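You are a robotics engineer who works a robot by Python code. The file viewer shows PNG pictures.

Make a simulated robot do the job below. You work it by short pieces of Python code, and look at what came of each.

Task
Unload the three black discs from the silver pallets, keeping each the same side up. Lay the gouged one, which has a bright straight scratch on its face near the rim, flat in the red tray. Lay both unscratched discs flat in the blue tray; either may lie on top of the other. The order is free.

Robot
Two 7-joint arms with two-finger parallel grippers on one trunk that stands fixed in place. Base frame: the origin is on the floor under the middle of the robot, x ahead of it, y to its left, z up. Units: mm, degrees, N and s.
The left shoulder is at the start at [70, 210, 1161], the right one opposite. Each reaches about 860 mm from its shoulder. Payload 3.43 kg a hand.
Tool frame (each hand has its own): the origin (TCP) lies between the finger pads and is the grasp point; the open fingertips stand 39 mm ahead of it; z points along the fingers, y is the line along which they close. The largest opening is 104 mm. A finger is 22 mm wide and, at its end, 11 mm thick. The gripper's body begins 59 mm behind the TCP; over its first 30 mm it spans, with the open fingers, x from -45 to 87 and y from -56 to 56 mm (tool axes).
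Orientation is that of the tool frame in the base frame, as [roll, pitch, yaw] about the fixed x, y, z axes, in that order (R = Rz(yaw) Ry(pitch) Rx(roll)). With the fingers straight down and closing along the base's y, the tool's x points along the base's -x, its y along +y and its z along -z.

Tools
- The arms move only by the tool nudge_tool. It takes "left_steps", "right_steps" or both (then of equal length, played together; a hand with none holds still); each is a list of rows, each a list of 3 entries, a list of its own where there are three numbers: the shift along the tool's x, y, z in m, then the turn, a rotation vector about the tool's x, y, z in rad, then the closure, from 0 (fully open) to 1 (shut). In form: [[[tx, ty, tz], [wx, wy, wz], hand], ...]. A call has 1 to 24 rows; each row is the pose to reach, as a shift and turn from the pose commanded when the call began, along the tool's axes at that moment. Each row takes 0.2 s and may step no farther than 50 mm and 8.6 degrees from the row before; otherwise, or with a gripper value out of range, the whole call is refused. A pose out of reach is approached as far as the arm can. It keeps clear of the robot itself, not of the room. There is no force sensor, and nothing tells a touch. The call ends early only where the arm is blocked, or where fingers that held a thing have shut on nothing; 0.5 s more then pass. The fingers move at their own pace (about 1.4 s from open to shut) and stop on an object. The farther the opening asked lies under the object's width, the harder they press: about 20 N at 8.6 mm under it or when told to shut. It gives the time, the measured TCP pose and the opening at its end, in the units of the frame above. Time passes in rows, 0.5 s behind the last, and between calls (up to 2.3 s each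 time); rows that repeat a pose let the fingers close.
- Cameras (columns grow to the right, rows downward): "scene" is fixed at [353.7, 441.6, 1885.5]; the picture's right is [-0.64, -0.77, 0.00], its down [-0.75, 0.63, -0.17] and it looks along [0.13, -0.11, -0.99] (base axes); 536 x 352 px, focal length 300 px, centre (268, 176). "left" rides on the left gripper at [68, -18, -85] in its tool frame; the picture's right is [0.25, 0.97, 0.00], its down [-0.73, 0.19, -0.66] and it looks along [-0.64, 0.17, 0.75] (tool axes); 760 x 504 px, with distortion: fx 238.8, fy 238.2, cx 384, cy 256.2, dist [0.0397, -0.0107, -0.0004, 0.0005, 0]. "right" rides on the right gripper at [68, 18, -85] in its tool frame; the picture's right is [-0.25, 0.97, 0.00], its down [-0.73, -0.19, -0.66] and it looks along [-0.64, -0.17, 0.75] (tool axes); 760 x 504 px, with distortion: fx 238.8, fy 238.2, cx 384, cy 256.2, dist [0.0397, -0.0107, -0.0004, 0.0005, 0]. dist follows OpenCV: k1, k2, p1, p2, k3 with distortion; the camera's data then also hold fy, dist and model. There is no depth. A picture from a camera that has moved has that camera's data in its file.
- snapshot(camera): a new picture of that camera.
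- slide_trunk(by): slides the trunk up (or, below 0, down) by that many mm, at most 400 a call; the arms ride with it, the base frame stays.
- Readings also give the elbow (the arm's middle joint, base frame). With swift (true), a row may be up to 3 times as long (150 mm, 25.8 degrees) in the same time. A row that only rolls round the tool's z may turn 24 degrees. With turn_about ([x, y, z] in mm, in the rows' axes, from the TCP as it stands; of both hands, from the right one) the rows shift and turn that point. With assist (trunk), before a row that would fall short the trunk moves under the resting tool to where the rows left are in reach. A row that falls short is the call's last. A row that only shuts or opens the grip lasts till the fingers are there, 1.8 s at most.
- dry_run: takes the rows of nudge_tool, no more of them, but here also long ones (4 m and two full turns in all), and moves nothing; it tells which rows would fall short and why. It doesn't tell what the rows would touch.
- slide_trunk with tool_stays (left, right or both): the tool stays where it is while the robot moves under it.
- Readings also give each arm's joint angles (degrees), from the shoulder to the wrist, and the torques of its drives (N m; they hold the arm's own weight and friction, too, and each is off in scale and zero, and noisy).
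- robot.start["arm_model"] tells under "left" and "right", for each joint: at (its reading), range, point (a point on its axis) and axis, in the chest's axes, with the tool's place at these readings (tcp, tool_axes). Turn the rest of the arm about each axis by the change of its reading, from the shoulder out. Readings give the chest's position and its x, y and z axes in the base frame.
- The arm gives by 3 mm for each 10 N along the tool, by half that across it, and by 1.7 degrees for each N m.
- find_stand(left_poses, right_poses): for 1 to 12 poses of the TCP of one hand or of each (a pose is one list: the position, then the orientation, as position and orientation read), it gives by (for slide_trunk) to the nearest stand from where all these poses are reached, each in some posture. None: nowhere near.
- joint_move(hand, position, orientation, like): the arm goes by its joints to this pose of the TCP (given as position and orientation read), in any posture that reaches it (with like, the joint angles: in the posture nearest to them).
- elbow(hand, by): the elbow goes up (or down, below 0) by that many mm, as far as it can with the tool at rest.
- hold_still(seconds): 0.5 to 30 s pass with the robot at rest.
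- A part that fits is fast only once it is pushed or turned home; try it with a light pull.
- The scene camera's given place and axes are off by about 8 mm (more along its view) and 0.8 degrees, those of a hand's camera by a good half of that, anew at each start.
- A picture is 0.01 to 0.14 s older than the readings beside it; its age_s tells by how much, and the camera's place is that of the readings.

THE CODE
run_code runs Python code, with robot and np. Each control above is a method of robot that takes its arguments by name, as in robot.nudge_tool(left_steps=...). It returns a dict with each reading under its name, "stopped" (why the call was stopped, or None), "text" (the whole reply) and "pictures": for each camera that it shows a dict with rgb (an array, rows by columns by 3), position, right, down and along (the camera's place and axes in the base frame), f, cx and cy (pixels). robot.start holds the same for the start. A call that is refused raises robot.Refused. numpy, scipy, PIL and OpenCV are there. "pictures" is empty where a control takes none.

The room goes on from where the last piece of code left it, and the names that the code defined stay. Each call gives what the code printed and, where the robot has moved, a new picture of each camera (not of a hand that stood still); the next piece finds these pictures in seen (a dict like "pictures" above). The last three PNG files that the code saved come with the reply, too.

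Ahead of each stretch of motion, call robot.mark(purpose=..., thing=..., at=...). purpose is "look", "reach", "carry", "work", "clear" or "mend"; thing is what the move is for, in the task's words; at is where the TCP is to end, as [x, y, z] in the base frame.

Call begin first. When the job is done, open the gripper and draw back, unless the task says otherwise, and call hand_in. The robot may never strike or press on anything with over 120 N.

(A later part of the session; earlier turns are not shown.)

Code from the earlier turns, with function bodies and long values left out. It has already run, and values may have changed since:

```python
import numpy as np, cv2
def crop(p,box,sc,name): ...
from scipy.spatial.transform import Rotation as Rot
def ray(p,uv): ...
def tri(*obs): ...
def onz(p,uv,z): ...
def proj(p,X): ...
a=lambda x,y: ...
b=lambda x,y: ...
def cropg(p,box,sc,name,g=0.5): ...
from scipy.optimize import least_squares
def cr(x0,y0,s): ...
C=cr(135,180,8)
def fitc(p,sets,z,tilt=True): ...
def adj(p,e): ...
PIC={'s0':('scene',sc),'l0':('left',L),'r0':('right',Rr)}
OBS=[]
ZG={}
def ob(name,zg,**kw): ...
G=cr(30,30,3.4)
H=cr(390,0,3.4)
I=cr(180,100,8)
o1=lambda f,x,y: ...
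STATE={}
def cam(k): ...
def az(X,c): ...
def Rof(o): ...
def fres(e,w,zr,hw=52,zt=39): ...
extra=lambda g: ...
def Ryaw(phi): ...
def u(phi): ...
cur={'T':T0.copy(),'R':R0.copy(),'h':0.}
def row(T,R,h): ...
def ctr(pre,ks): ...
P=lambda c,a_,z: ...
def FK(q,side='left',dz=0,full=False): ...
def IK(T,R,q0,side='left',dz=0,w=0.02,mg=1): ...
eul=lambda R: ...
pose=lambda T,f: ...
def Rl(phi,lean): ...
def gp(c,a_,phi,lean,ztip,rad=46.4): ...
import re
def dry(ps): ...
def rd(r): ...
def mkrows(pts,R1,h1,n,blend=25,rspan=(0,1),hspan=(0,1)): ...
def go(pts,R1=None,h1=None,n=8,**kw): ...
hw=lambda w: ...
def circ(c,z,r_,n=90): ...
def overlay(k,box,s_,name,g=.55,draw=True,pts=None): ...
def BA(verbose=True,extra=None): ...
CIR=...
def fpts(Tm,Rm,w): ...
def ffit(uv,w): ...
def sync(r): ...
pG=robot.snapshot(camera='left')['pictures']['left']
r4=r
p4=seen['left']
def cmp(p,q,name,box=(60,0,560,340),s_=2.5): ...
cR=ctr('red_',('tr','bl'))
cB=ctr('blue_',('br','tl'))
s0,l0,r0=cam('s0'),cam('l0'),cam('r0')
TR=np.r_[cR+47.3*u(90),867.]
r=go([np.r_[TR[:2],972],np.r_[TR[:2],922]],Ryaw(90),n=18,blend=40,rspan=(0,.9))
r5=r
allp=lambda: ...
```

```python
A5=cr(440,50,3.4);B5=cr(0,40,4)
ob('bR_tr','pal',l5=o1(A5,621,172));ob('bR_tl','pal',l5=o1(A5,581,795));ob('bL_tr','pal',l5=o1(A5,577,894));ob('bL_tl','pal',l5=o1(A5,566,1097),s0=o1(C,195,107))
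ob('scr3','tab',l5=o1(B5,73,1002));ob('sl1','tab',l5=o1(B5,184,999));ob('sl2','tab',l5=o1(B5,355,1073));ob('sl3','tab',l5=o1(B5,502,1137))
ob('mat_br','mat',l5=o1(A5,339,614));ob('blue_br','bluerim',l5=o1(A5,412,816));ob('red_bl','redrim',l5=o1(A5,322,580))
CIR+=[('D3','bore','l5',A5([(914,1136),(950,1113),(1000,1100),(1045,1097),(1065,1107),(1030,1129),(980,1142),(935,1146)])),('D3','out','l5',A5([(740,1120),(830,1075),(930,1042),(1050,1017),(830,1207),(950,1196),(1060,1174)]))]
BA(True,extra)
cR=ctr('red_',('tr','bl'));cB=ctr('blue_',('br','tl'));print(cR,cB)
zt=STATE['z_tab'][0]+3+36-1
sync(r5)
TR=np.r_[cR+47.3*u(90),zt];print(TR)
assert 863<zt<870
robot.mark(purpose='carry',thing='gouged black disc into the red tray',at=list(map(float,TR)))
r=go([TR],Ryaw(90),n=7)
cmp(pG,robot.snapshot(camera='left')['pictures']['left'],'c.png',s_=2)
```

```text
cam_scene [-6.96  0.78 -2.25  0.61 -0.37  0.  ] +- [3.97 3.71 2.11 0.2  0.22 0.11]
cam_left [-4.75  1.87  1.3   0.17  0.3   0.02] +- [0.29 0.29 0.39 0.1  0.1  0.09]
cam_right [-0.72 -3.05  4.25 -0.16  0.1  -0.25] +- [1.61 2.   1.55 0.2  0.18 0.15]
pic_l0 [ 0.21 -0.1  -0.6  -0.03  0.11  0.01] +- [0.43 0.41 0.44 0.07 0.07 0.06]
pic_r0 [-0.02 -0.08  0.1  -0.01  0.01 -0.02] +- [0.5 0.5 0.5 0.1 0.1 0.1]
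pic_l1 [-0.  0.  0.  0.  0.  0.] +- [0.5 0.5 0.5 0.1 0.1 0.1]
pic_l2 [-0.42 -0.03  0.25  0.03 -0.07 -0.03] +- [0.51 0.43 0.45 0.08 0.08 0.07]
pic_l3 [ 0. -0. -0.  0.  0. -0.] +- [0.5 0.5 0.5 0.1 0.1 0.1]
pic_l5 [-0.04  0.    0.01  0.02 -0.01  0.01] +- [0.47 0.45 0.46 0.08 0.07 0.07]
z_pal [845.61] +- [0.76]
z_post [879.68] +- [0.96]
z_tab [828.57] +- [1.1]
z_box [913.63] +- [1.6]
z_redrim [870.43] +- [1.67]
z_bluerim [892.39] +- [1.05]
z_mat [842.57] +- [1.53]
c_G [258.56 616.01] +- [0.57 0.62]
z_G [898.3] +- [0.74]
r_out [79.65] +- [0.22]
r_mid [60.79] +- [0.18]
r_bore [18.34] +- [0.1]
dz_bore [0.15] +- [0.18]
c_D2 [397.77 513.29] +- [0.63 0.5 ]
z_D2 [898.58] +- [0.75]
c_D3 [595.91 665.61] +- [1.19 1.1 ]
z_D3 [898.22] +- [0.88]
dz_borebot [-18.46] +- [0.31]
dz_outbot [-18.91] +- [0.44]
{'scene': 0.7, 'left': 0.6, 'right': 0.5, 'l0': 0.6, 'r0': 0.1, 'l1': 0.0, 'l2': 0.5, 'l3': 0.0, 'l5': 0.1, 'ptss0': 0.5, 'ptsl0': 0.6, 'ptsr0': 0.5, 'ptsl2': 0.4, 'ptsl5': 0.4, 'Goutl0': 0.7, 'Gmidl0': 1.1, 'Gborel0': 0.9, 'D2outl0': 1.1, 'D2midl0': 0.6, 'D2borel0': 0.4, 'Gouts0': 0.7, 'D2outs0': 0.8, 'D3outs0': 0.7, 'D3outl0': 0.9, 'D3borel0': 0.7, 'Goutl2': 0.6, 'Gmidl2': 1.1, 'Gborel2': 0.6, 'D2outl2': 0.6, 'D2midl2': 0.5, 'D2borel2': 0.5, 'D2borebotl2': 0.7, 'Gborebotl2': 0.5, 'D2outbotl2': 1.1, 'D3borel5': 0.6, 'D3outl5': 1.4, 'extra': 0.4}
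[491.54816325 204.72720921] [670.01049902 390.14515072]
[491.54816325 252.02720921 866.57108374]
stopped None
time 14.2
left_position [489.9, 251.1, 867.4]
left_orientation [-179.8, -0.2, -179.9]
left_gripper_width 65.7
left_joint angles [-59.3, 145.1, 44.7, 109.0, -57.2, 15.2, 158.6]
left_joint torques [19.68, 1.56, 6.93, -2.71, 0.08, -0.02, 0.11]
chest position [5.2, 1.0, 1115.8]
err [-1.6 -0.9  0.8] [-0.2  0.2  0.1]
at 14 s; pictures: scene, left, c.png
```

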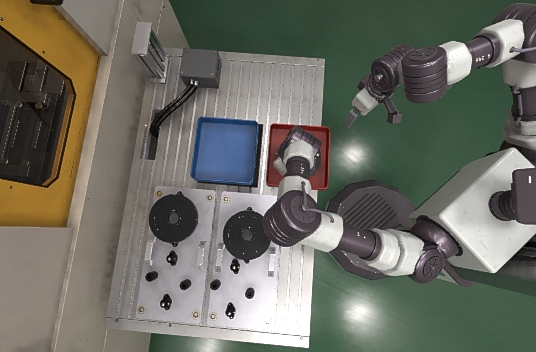

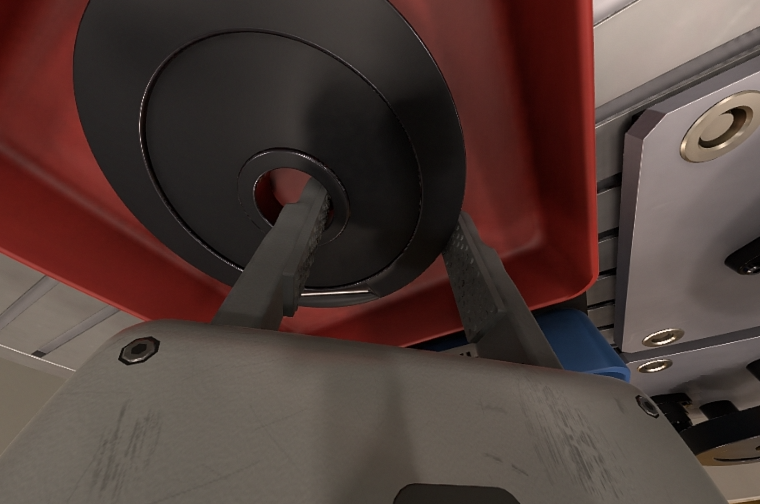

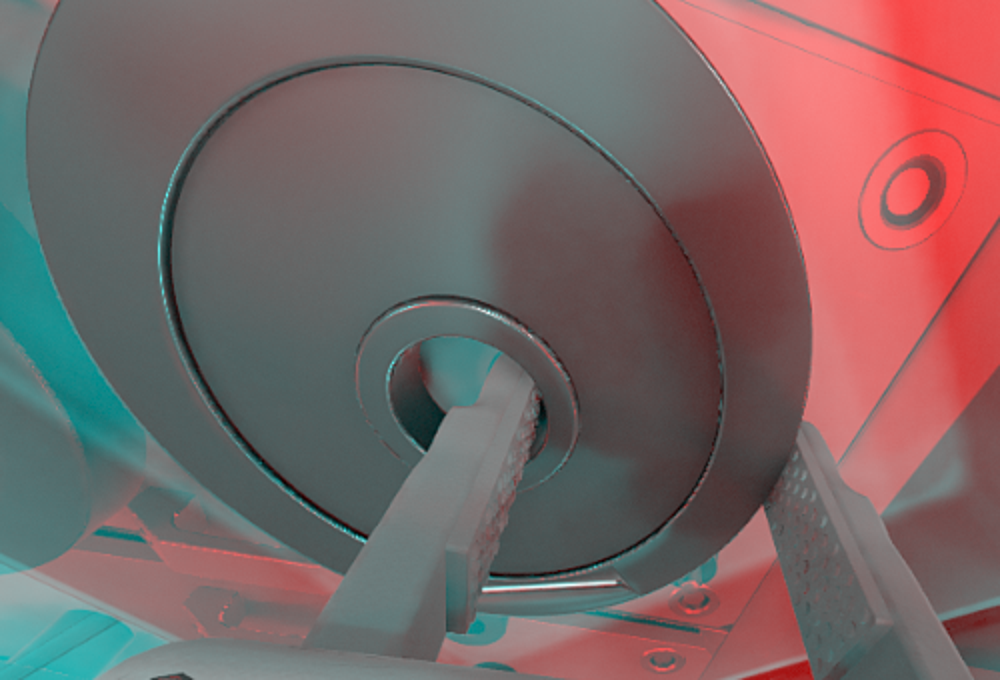

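```python
r6=r
robot.mark(purpose='clear',thing='gouged black disc',at=list(map(float,cur['T'])))
sync(r6)
r=robot.nudge_tool(left_steps=[row(cur['T'],cur['R'],hw(80))]);cur['h']=hw(80);rd(r);r7=r
pRel=robot.snapshot(camera='left')['pictures']['left']
def gp2(c,a_,zbot,lean=-15,rad=46.):
    R=Rl(a_+180,lean);return np.r_[c+rad*u(a_),zbot+13.3]-R[:,2]*24.2,R
c2=STATE['c_D2'].copy();T2,R2=gp2(c2,-102,879.6)
up2=np.array([0,0,1.])-R2[:,2];up2/=up2[2]
sync(r7)
robot.mark(purpose='reach',thing='unscratched black disc on the near pallet',at=list(map(float,T2+up2*35)))
r=go([np.r_[cur['T'][:2],972],T2+up2*70,T2+up2*35],R2,n=15,blend=40,rspan=(.12,.85))
```

```text
stopped None
time 15.0
left_position [489.4, 251.2, 867.0]
left_orientation [-179.7, -0.2, -179.9]
left_gripper_width 79.7
left_joint angles [-59.4, 145.1, 44.6, 108.9, -57.1, 15.3, 158.6]
left_joint torques [16.75, 2.17, 5.29, -2.29, -0.09, -0.05, 0.08]
chest position [4.4, 1.4, 1115.3]
stopped None
time 18.4
left_position [378.5, 470.8, 951.9]
left_orientation [-179.9, 14.8, 167.9]
left_gripper_width 79.7
left_joint angles [6.5, 109.7, -4.1, 120.3, -67.6, 13.1, 111.5]
left_joint torques [7.09, 15.21, 6.18, -1.85, 0.42, -0.35, 0.13]
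chest position [3.0, 3.6, 1115.1]
err [0.9 0.2 0.6] [-0.05  0.22 -0.13]
at 18 s; pictures: scene, left
```

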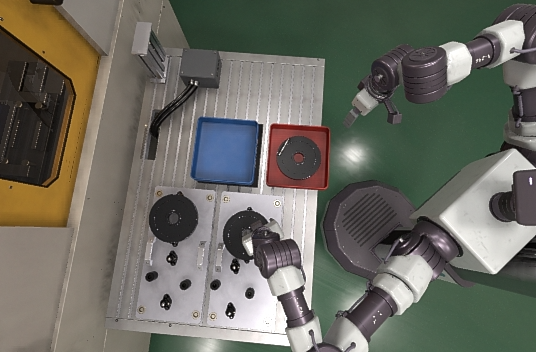

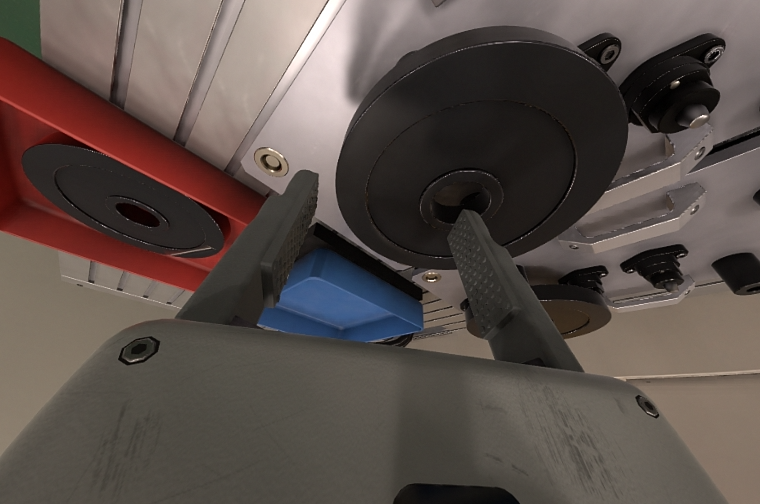

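```python
r8=r;PIC['l8']=('left',seen['left']);PIC['l7']=('left',pRel)
overlay('l8',(320,10,650,290),3.8,'a.png',pts=allp());overlay('l7',(60,0,500,330),2.9,'b.png',draw=False);overlay('l8',(240,200,450,360),6,'c.png',.7,pts=allp())
```

```text
at 18 s; pictures: a.png, b.png, c.png
```

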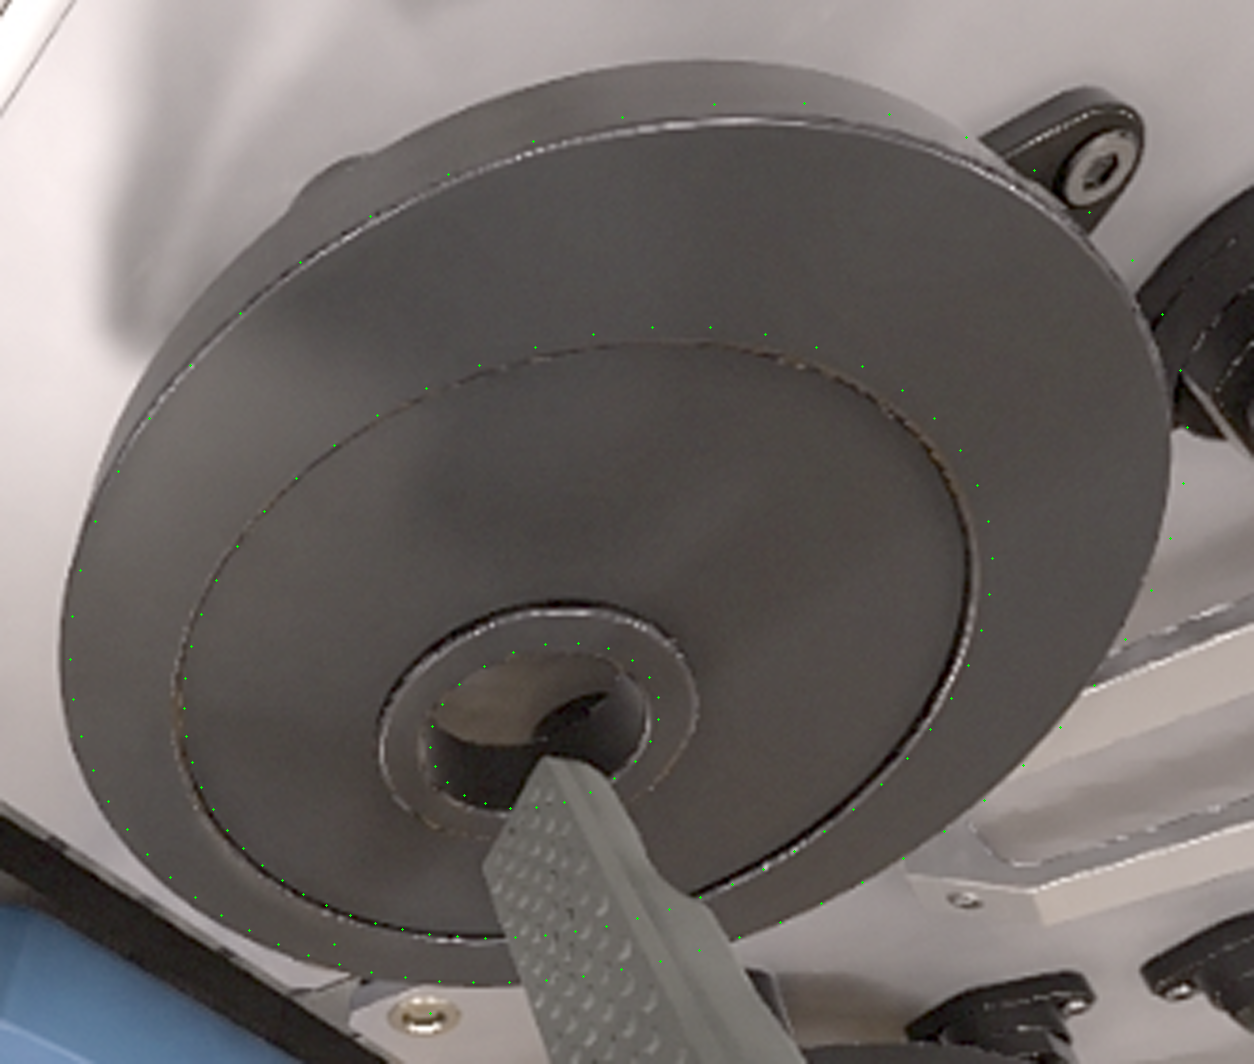

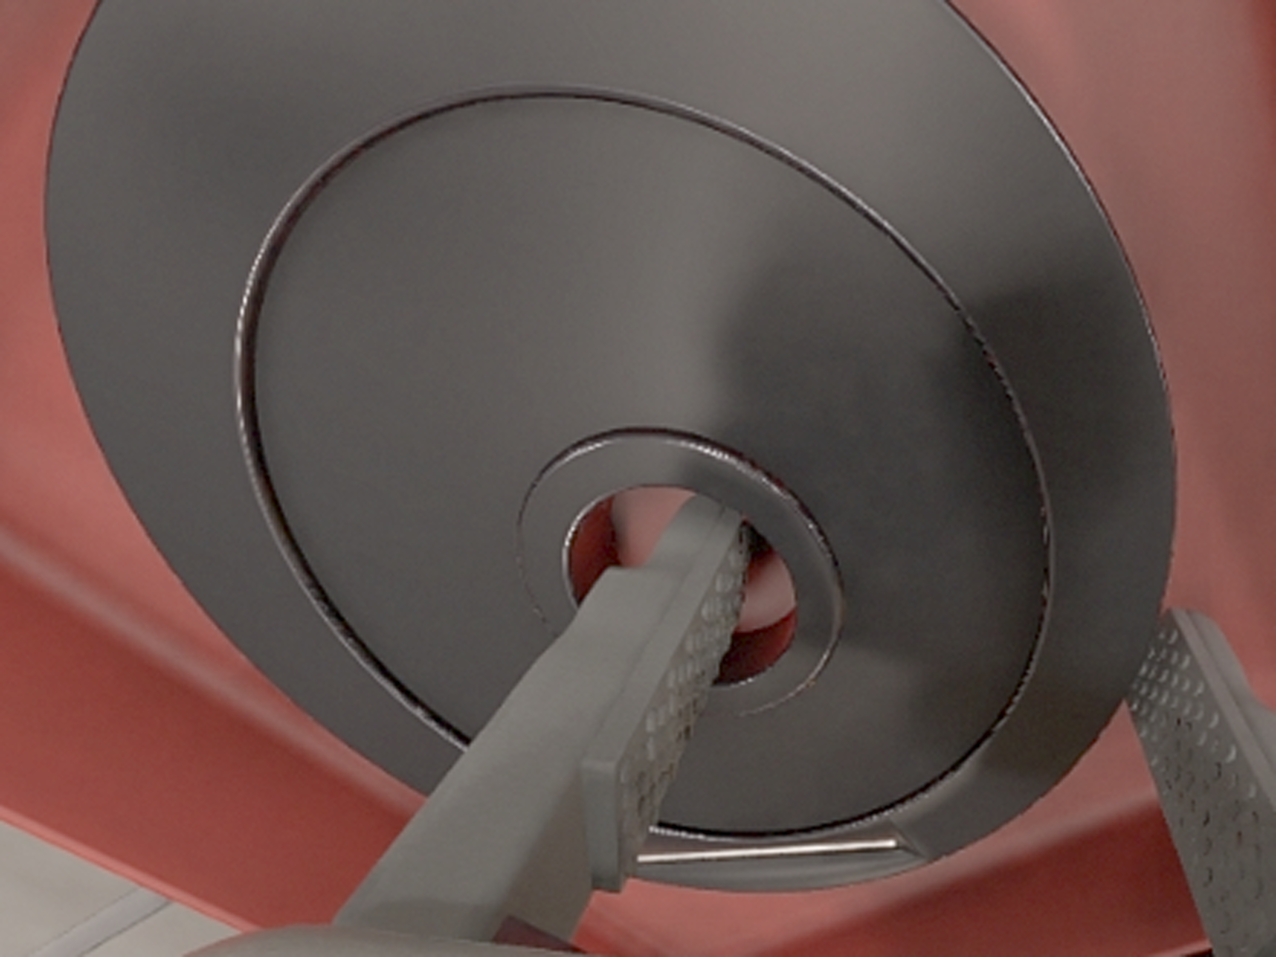

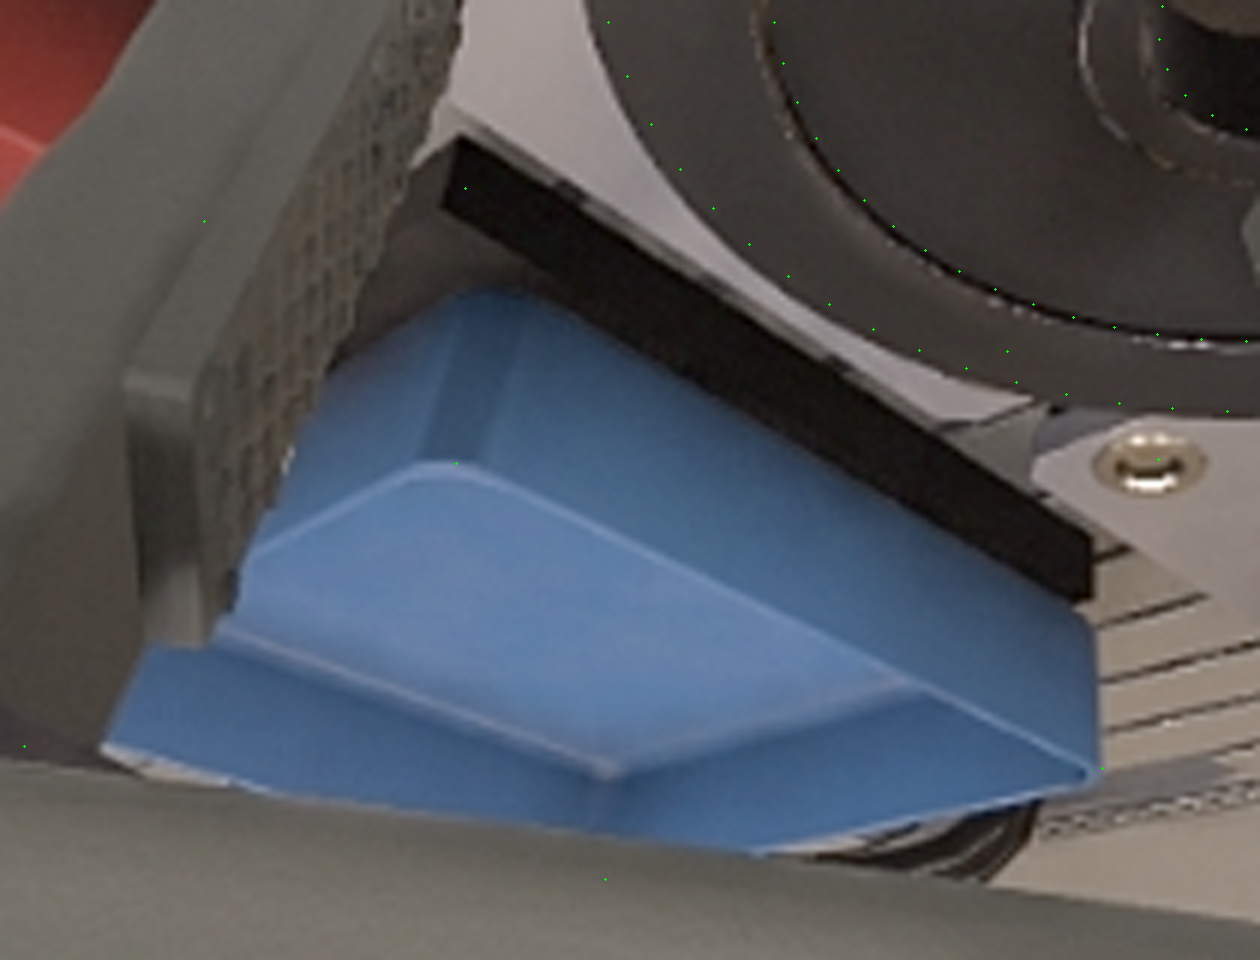

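```python
A8=cr(320,10,3.8);B8=cr(60,0,2.9);C8=cr(240,200,6)
OBS[:]=[o for o in OBS if o[0]!='mat_br'];STATE.pop('p_mat_br')
ob('bL_tr','pal',l8=o1(C8,1149,465));ob('blue_br','bluerim',l8=o1(C8,446,468));ob('blue_bl','bluerim',l8=o1(C8,1096,775))
CIR+=[('D2','out','l8',A8([(60,650),(90,510),(150,415),(250,312),(380,218),(530,155),(680,123),(830,123),(950,153),(1070,222),(1145,325),(1171,450),(1143,585),(1060,720),(940,832),(800,918),(480,986),(330,968),(200,908),(100,790)])),
('D2','mid','l8',A8([(172,710),(200,595),(300,475),(450,387),(600,345),(740,345),(870,395),(950,475),(977,570),(955,690),(880,785),(780,860),(460,942),(330,917),(210,825)])),
('D2','bore','l8',A8([(420,750),(445,700),(500,665),(570,651),(625,670),(648,720),(630,765),(490,812),(440,793)])),
('Gr','out','l7',B8([(98,0),(60,100),(45,220),(70,380),(150,535),(280,690),(410,790),(950,850),(1070,768),(1155,630),(1176,480),(1145,300),(1060,135),(950,3)])),
('Gr','mid','l7',B8([(550,88),(390,122),(290,205),(238,350),(260,510),(340,645),(440,732),(700,837),(820,832),(950,780),(1025,685),(1053,550),(1015,400),(930,270),(820,175),(690,110)])),
('Gr','bore','l7',B8([(565,560),(590,507),(650,484),(720,500),(778,550),(798,620),(775,668),(730,686)]))]
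BA(True,extra)
l8=cam('l8')
for bt,tp in(((461,138),(441,205)),((1092,535),(1092,600))):
    Xb=onz(l8,o1(C8,*bt),STATE['z_tab'][0]);zs=np.arange(830,870,.2)
    e=np.linalg.norm(proj(l8,np.c_[np.tile(Xb[:2],(len(zs),1)),zs])-o1(C8,*tp),axis=1);print('block',Xb,zs[e.argmin()],e.min())
print('blue floor corner',tri((cam('s0'),o1(I,178,178)),(l8,o1(C8,610,772)),(cam('l0'),o1(G,945,990))))
```

```text
cam_scene [-6.17  0.43 -1.8   0.61 -0.39  0.04] +- [3.9  3.69 2.12 0.2  0.21 0.11]
cam_left [-4.82  1.81  1.07  0.16  0.33  0.06] +- [0.29 0.27 0.39 0.08 0.09 0.09]
cam_right [-1.45 -3.05  4.45 -0.17  0.14 -0.21] +- [1.66 1.98 1.54 0.2  0.18 0.15]
pic_l0 [-0.12  0.   -0.48 -0.05  0.06  0.  ] +- [0.39 0.4  0.41 0.07 0.07 0.06]
pic_r0 [-0.04 -0.08  0.1  -0.01  0.01 -0.02] +- [0.5 0.5 0.5 0.1 0.1 0.1]
pic_l1 [ 0.  0.  0.  0. -0. -0.] +- [0.5 0.5 0.5 0.1 0.1 0.1]
pic_l2 [-0.85  0.1   0.05  0.04 -0.14 -0.05] +- [0.58 0.41 0.4  0.08 0.09 0.07]
pic_l3 [ 0. -0.  0.  0. -0.  0.] +- [0.5 0.5 0.5 0.1 0.1 0.1]
pic_l5 [-0.08  0.16 -0.07  0.   -0.07  0.02] +- [0.47 0.44 0.44 0.08 0.07 0.07]
pic_l8 [ 0.61 -0.66 -0.18  0.03  0.07 -0.03] +- [0.42 0.42 0.36 0.08 0.09 0.09]
pic_l7 [-0.    0.   -0.    0.01  0.08  0.07] +- [0.5  0.5  0.5  0.09 0.1  0.1 ]
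z_pal [846.27] +- [0.71]
z_post [880.3] +- [0.93]
z_tab [829.05] +- [1.08]
z_box [914.21] +- [1.56]
z_redrim [870.69] +- [1.65]
z_bluerim [892.94] +- [0.79]
c_G [258.9  615.45] +- [0.57 0.59]
z_G [898.83] +- [0.7]
r_out [79.59] +- [0.22]
r_mid [60.68] +- [0.17]
r_bore [18.4] +- [0.08]
dz_bore [0.12] +- [0.15]
c_D2 [397.89 512.74] +- [0.57 0.45]
z_D2 [899.2] +- [0.65]
c_D3 [595.99 664.84] +- [1.17 1.09]
z_D3 [898.81] +- [0.85]
dz_borebot [-18.53] +- [0.3]
dz_outbot [-18.89] +- [0.43]
c_Gr [490.29 204.31] +- [0.67 0.61]
z_Gr [848.95] +- [0.71]
{'scene': 0.7, 'left': 0.6, 'right': 0.5, 'l0': 0.4, 'r0': 0.1, 'l1': 0.0, 'l2': 0.9, 'l3': 0.0, 'l5': 0.4, 'l8': 0.5, 'l7': 0.6, 'ptss0': 0.5, 'ptsl0': 0.6, 'ptsr0': 0.5, 'ptsl2': 0.4, 'ptsl5': 0.2, 'ptsl8': 0.3, 'Goutl0': 0.7, 'Gmidl0': 1.0, 'Gborel0': 0.9, 'D2outl0': 1.0, 'D2midl0': 0.6, 'D2borel0': 0.4, 'Gouts0': 0.7, 'D2outs0': 0.8, 'D3outs0': 0.7, 'D3outl0': 0.9, 'D3borel0': 0.8, 'Goutl2': 0.6, 'Gmidl2': 1.2, 'Gborel2': 0.6, 'D2outl2': 0.6, 'D2midl2': 0.5, 'D2borel2': 0.6, 'D2borebotl2': 0.8, 'Gborebotl2': 0.6, 'D2outbotl2': 1.1, 'D3borel5': 0.6, 'D3outl5': 1.4, 'D2outl8': 0.9, 'D2midl8': 1.0, 'D2borel8': 0.5, 'Groutl7': 1.0, 'Grmidl7': 1.2, 'Grborel7': 0.7, 'extra': 0.4}
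block [504.74411212 383.74609054 829.0477582 ] 846.4000000000037 0.07672217165883968
block [651.98261827 533.65134611 829.0477582 ] 848.8000000000043 0.3468872993722242
blue floor corner (array([813.9, 385. , 856.1]), [1.1, 0.8, 1.5])
at 18 s; pictures: none, as the robot has not moved
```

```python
c2=STATE['c_D2'].copy();T2,R2=gp2(c2,-102,880.0)
sync(r8)
robot.mark(purpose='reach',thing='unscratched black disc on the near pallet',at=list(map(float,T2)))
r=go([T2],R2,n=4);r9=r
PIC['l9']=('left',robot.snapshot(camera='left')['pictures']['left'])
overlay('l9',(250,40,650,340),3.1,'a.png')
```

```text
stopped None
time 19.6
left_position [382.7, 468.9, 916.2]
left_orientation [179.8, 14.9, 167.8]
left_gripper_width 79.7
left_joint angles [2.2, 106.5, -4.5, 120.5, -65.4, 7.5, 111.2]
left_joint torques [6.96, 15.39, 6.21, -1.57, 0.49, -0.32, 0.04]
chest position [3.0, 3.6, 1115.1]
err [ 0.5 -0.2 -0.5] [ 0.21  0.06 -0.15]
at 20 s; pictures: scene, left, a.png
```

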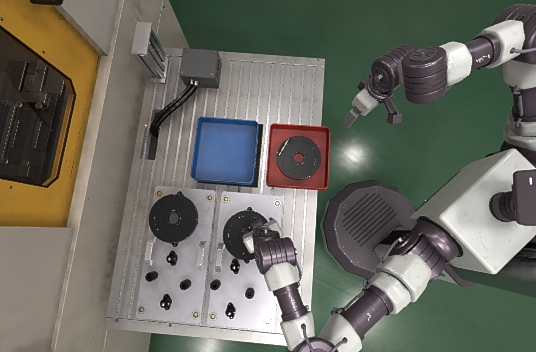

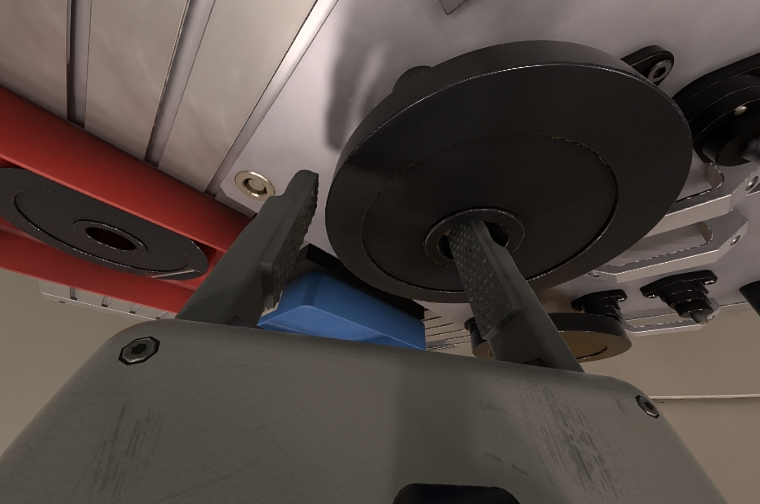

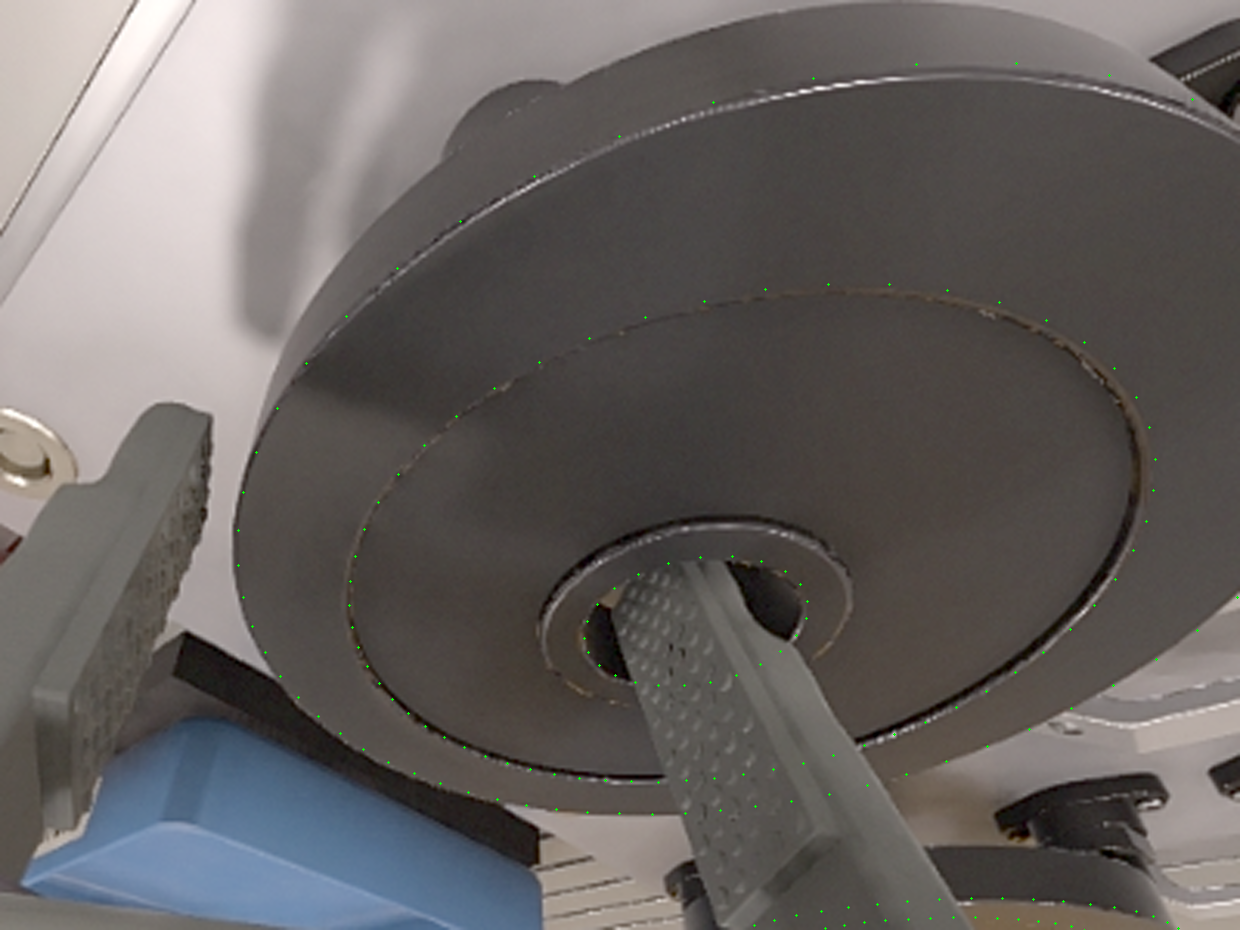

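```python
sync(r9)
r=robot.nudge_tool(left_steps=[row(cur['T'],cur['R'],hw(48))]);cur['h']=hw(48);rd(r);rG2=r
pG2=robot.snapshot(camera='left')['pictures']['left']
if 60<r['left_gripper_width']<72:
    sync(r);T=cur['T']+[0,0,45]
    robot.mark(purpose='carry',thing='unscratched black disc',at=list(map(float,T)))
    r=go([T],R2,n=5);r10=r
    p10=robot.snapshot(camera='left')['pictures']['left']
    cmp(pG2,p10,'a.png',(280,20,720,340),2.8);cmp(PIC['l9'][1],pG2,'b.png',(280,20,720,340),2)
```

```text
stopped None
time 20.6
left_position [381.7, 468.6, 915.4]
left_orientation [179.8, 14.7, 167.9]
left_gripper_width 67.3
left_joint angles [1.9, 106.6, -4.3, 120.6, -65.5, 7.6, 111.4]
left_joint torques [7.95, 17.31, 8.01, -2.12, 1.06, -0.58, 0.02]
chest position [3.0, 3.7, 1115.0]
stopped None
time 22.1
left_position [383.4, 468.4, 961.4]
left_orientation [-179.5, 15.1, 168.1]
left_gripper_width 66.4
left_joint angles [5.6, 110.6, -1.9, 119.9, -67.8, 14.7, 112.4]
left_joint torques [9.45, 18.5, 9.09, -3.02, 1.06, -0.88, 0.01]
chest position [4.2, 3.6, 1114.3]
err [ 1.7 -0.2  1. ] [-0.49  0.   -0.03]
at 22 s; pictures: scene, left, a.png, b.png
```

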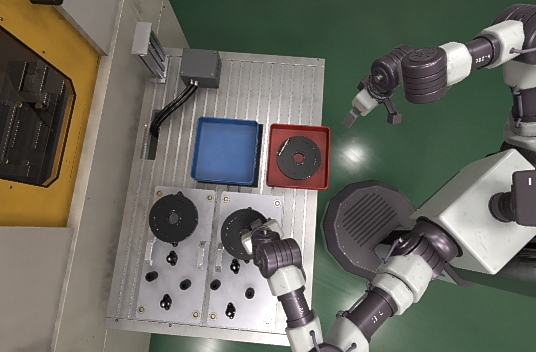

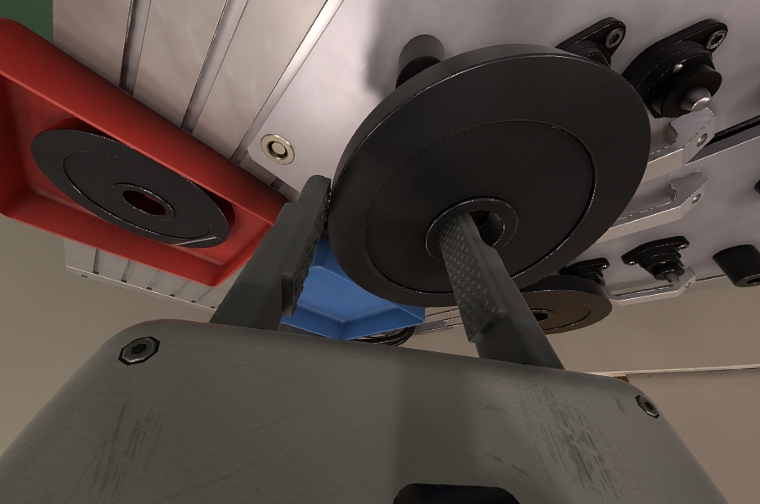

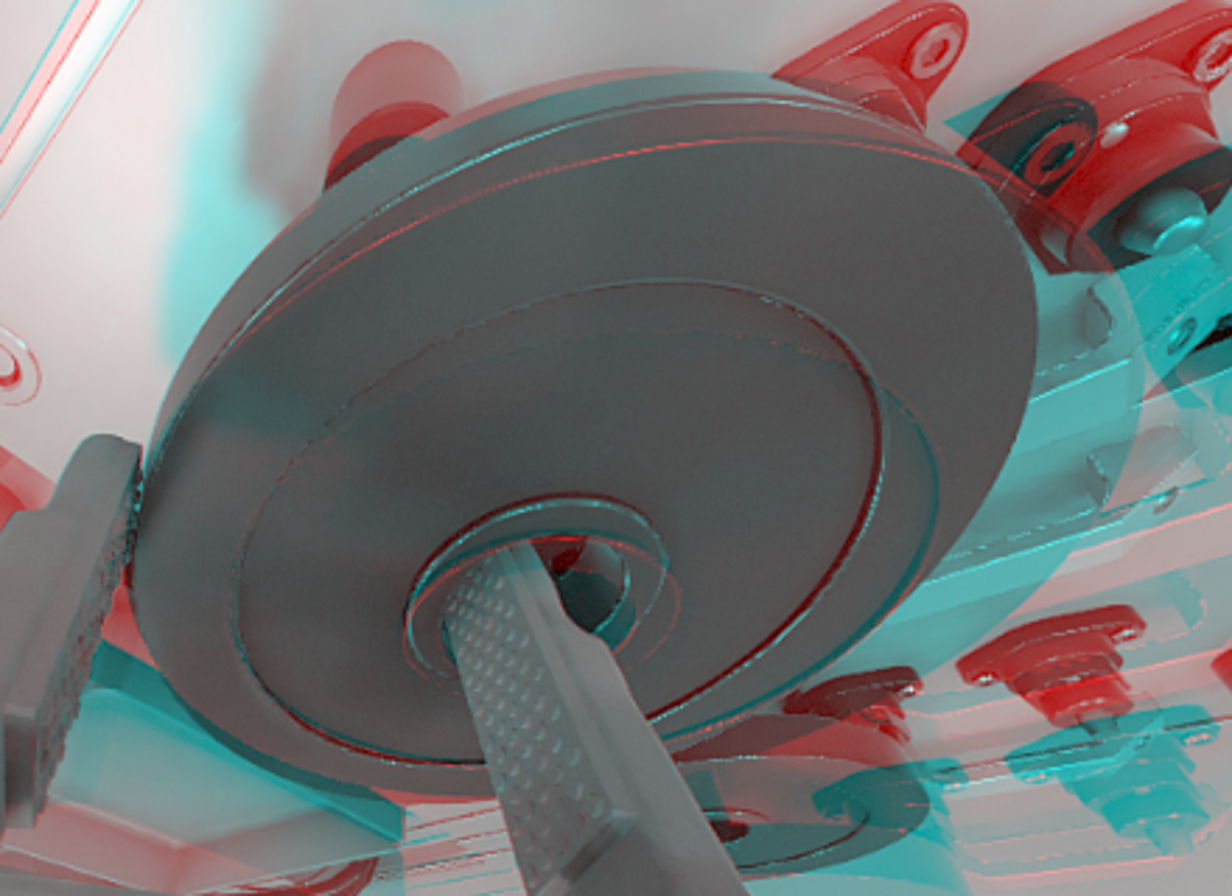

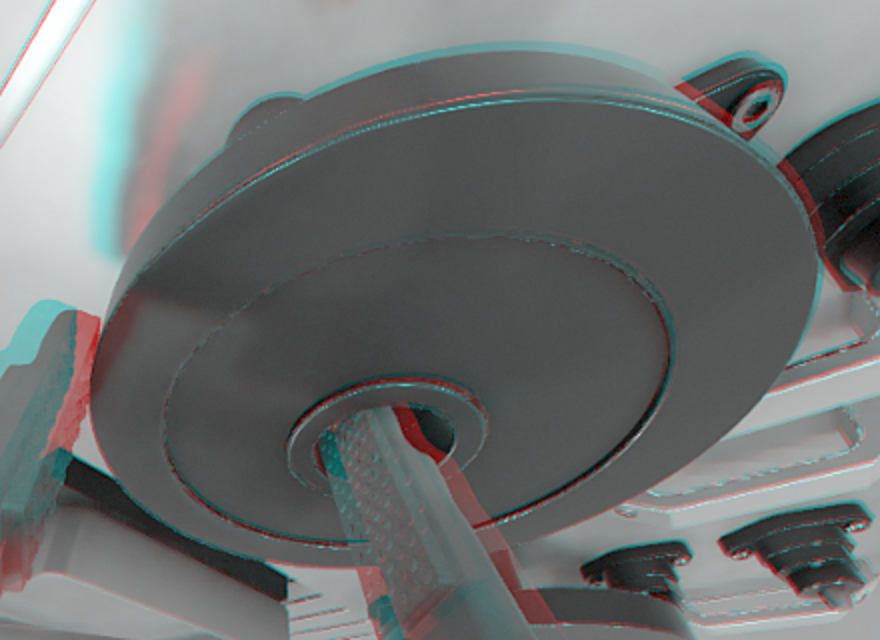

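```python
p11=robot.snapshot(camera='left')['pictures']['left']
lc=lambda p:adj(p,STATE['cam_left'])
overlay(lc(p11),(290,30,670,330),3.3,'a.png',draw=False);cmp(p10,p11,'b.png',(280,20,720,340),2.5)
```

```text
at 22 s; pictures: a.png, b.png
```

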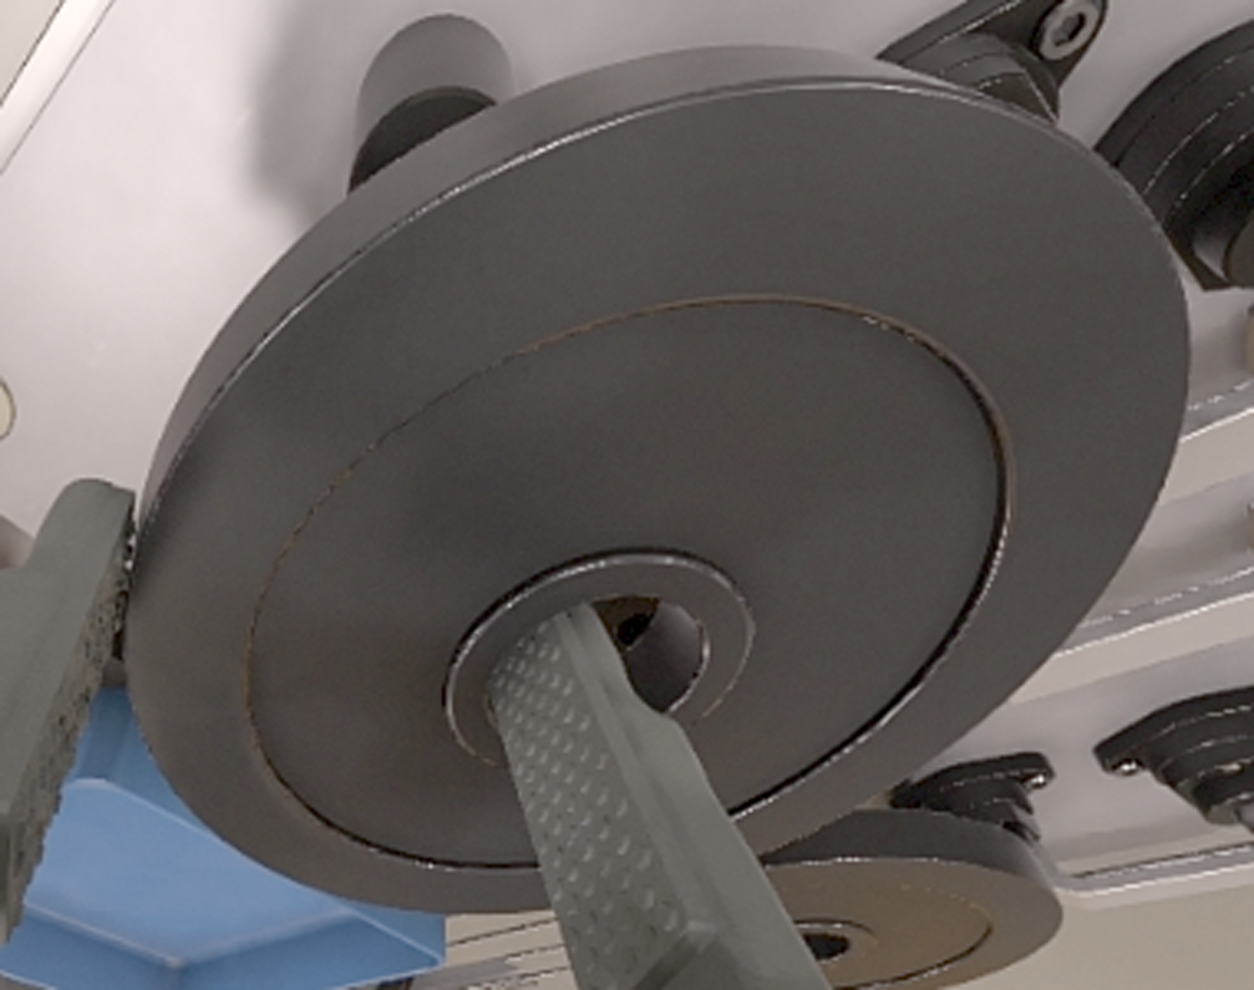

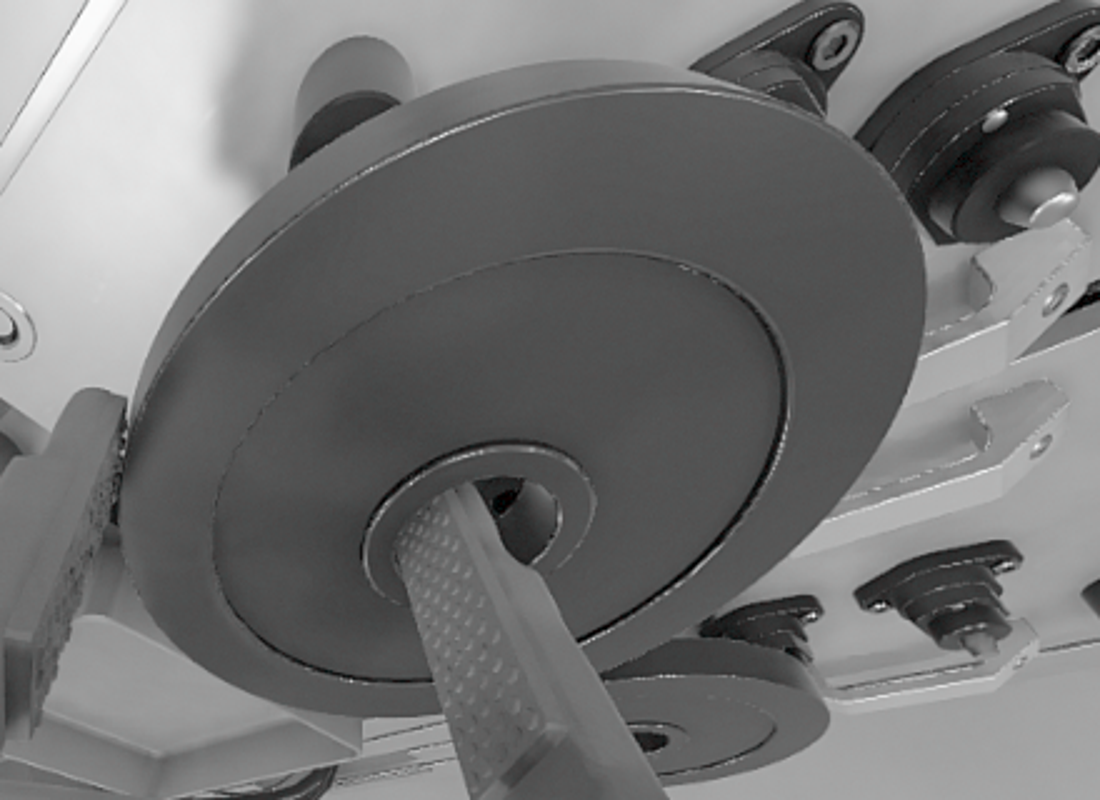

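```python
A11=cr(290,30,3.3)
RAD={k:STATE['r_'+k][0] for k in('out','mid','bore')}
def fitdisc(p,sets,c0):
    def res(q):
        n=np.array([q[3],q[4],1.]);n/=np.linalg.norm(n);c=q[:3];r=[]
        for k,s in sets.items():
            for uv in s:
                o,d=ray(p,uv);X=o+d*((c-o)@n)/(d@n);v=(X-c)/np.linalg.norm(X-c);Y=c+v*RAD[k]
                pp=proj(p,[Y,Y+np.cross(n,v)]);t=pp[1]-pp[0];t/=np.linalg.norm(t);e=uv-pp[0];r.append(e[0]*t[1]-e[1]*t[0])
        return r
    s=least_squares(res,np.r_[c0,0,0],loss='soft_l1');n=np.r_[s.x[3:],1];n/=np.linalg.norm(n)
    print('centre',s.x[:3].round(1),'normal',n.round(3),'tilt',np.degrees(np.arccos(n[2])).round(1),'rms',np.std(s.fun).round(2));return s.x[:3],n
sets11={'out':A11([(125,650),(145,530),(220,392),(330,272),(470,180),(620,115),(780,82),(920,86),(1050,125),(1140,200),(1185,310),(1183,430),(1135,550),(1050,660),(920,770),(800,842),(520,910),(400,908),(280,875),(170,790)]),
'mid':A11([(245,690),(275,570),(380,440),(510,358),(660,305),(780,296),(900,328),(985,400),(1013,490),(990,590),(920,690),(830,770),(745,816),(500,871),(390,860),(290,805)]),
'bore':A11([(487,705),(505,660),(560,615),(630,595),(685,610),(707,650),(692,693)])}
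c,n=fitdisc(lc(p11),sets11,[398,513,940])
def ingrip(c,n,r):
    T=np.array(r['left_position']);R=Rof(r['left_orientation']);w=r['left_gripper_width']
    print('tool frame',(R.T@(c-T)).round(1),(R.T@n).round(3))
    for sy in(-1,1):print('finger',sy,[round(float((c-(T+R@[sx*10.6,sy*w/2,33]))@n),1) for sx in(1,-1)])
    print('lowest',c[2]-19*n[2]-80*np.hypot(*n[:2]))
    return R.T@(c-T),R.T@n
ct,nt=ingrip(c,n,r10)
```

```text
centre [399.8 511.2 938.3] normal [-0.132  0.127  0.983] tilt 10.5 rms 0.57
tool frame [-1.  45.5 23.8] [-0.107  0.088 -0.99 ]
finger -1 [17.3, 15.1]
finger 1 [11.5, 9.2]
lowest 905.0318820161491
at 22 s; pictures: none, as the robot has not moved
```

```python
cB=ctr('blue_',('br','tl'));print(cB)
def place(cxy,zbot,a_,frac=1.,lean=-15):
    R=Rl(a_+180,lean);nn=R@nt;ax=np.cross(nn,[0,0,1.]);ang=np.arcsin(np.linalg.norm(ax))
    R=Rot.from_rotvec(ax/np.linalg.norm(ax)*ang*frac).as_matrix()@R;nn=R@nt
    c=np.r_[cxy,zbot+19*nn[2]+80*np.hypot(*nn[:2])]
    return c-R@ct,R
def clear(T,R,w=78):
    # finger outline to the inner walls of the blue tray
    pts=np.array([T+R@[sx*11,-(w/2+th),z] for sx in(-1,1) for z,th in((34,10),(14,10),(5,15),(-15,16))])
    d=pts[:,:2]-cB;return round(float(min(98-abs(d@u(45.4)).max(),104-abs(d@u(135.4)).max())),1)
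sync(r10)
def dry(ps):
    t=robot.dry_run(left_steps=[row(T,R,cur['h']) for T,R in ps])['text']
    if 'every row' in t: return 'ok'
    return re.search(r'row [\d, ]+',t).group(0)+(re.search(r'short by [\d.]+ mm and [\d.]+',t) or [t])[0]
for fr in(1,.75,.5):
  for a_ in(-105,-115,-125,-150,-160,-170):
    ps=[place(cB,915,a_,0),place(cB,880,a_,fr*.7),place(cB,850,a_,fr)]
    print(fr,a_,dry(ps),clear(*ps[-1]))
```

```text
[669.82244796 389.51268315]
1 -105 row 2, 3 short by 19.0 mm and 3.0 -0.1
1 -115 row 2, 3 short by 5.0 mm and 1.0 -4.9
1 -125 row 3 short by 22.0 mm and 2.0 -6.6
1 -150 ok -3.3
1 -160 ok 2.2
1 -170 row 1 short by 11.0 mm and 3.0 10.6
0.75 -105 row 2, 3 short by 10.0 mm and 1.0 -0.1
0.75 -115 row 3 short by 23.0 mm and 2.0 -4.7
0.75 -125 ok -6.2
0.75 -150 ok -2.3
0.75 -160 ok 3.4
0.75 -170 row 1 short by 11.0 mm and 3.0 11.9
0.5 -105 row 3 short by 22.0 mm and 1.0 -0.1
0.5 -115 ok -4.4
0.5 -125 ok -5.7
0.5 -150 ok -1.2
0.5 -160 ok 4.6
0.5 -170 row 1 short by 11.0 mm and 3.0 12.6
at 22 s; pictures: scene
```

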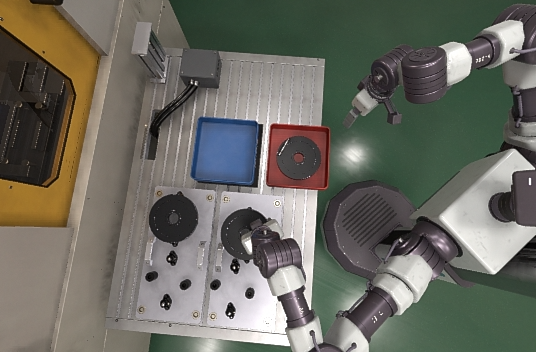

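```python
for a_ in(-163,-167,-171,-175):
  for off in((0,0),(-2,5),(5,0)):
    c=cB+np.array(off)
    ps=[place(c,918,a_),place(c,880,a_),place(c,847,a_),place(c,918,a_)]
    print(a_,off,dry(ps),clear(*ps[2]))
```

```text
-163 (0, 0) ok 4.4
-163 (-2, 5) ok 6.6
-163 (5, 0) ok 7.9
-167 (0, 0) ok 7.8
-167 (-2, 5) ok 9.9
-167 (5, 0) ok 11.3
-171 (0, 0) ok 11.6
-171 (-2, 5) ok 13.7
-171 (5, 0) ok 15.1
-175 (0, 0) ok 15.8
-175 (-2, 5) ok 17.9
-175 (5, 0) ok 19.3
at 22 s; pictures: scene
```

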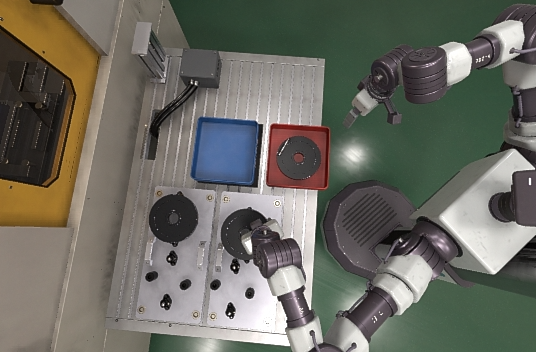

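```python
Th,Rh=place(cB,915,-172)
robot.mark(purpose='carry',thing='unscratched black disc to the blue tray',at=list(map(float,Th)))
r=go([Th+[0,0,8]+.15*(cur['T']-Th),Th],Rh,n=16,blend=30);r12=r
p12=robot.snapshot(camera='left')['pictures']['left'];PIC['l12']=('left',p12)
cmp(p11,p12,'a.png',(280,20,720,340),2.5)
```

```text
stopped None
time 26.7
left_position [621.1, 388.1, 953.2]
left_orientation [174.8, 5.6, 97.3]
left_gripper_width 66.4
left_joint angles [-59.9, 146.0, 40.9, 62.1, -64.8, 37.7, 35.5]
left_joint torques [24.92, 4.78, 5.67, -5.63, 0.67, -0.31, 0.07]
chest position [6.7, 3.2, 1114.7]
err [-1.3  1.4 -0.2] [ 0.52 -0.04  0.25]
at 27 s; pictures: scene, left, a.png
```

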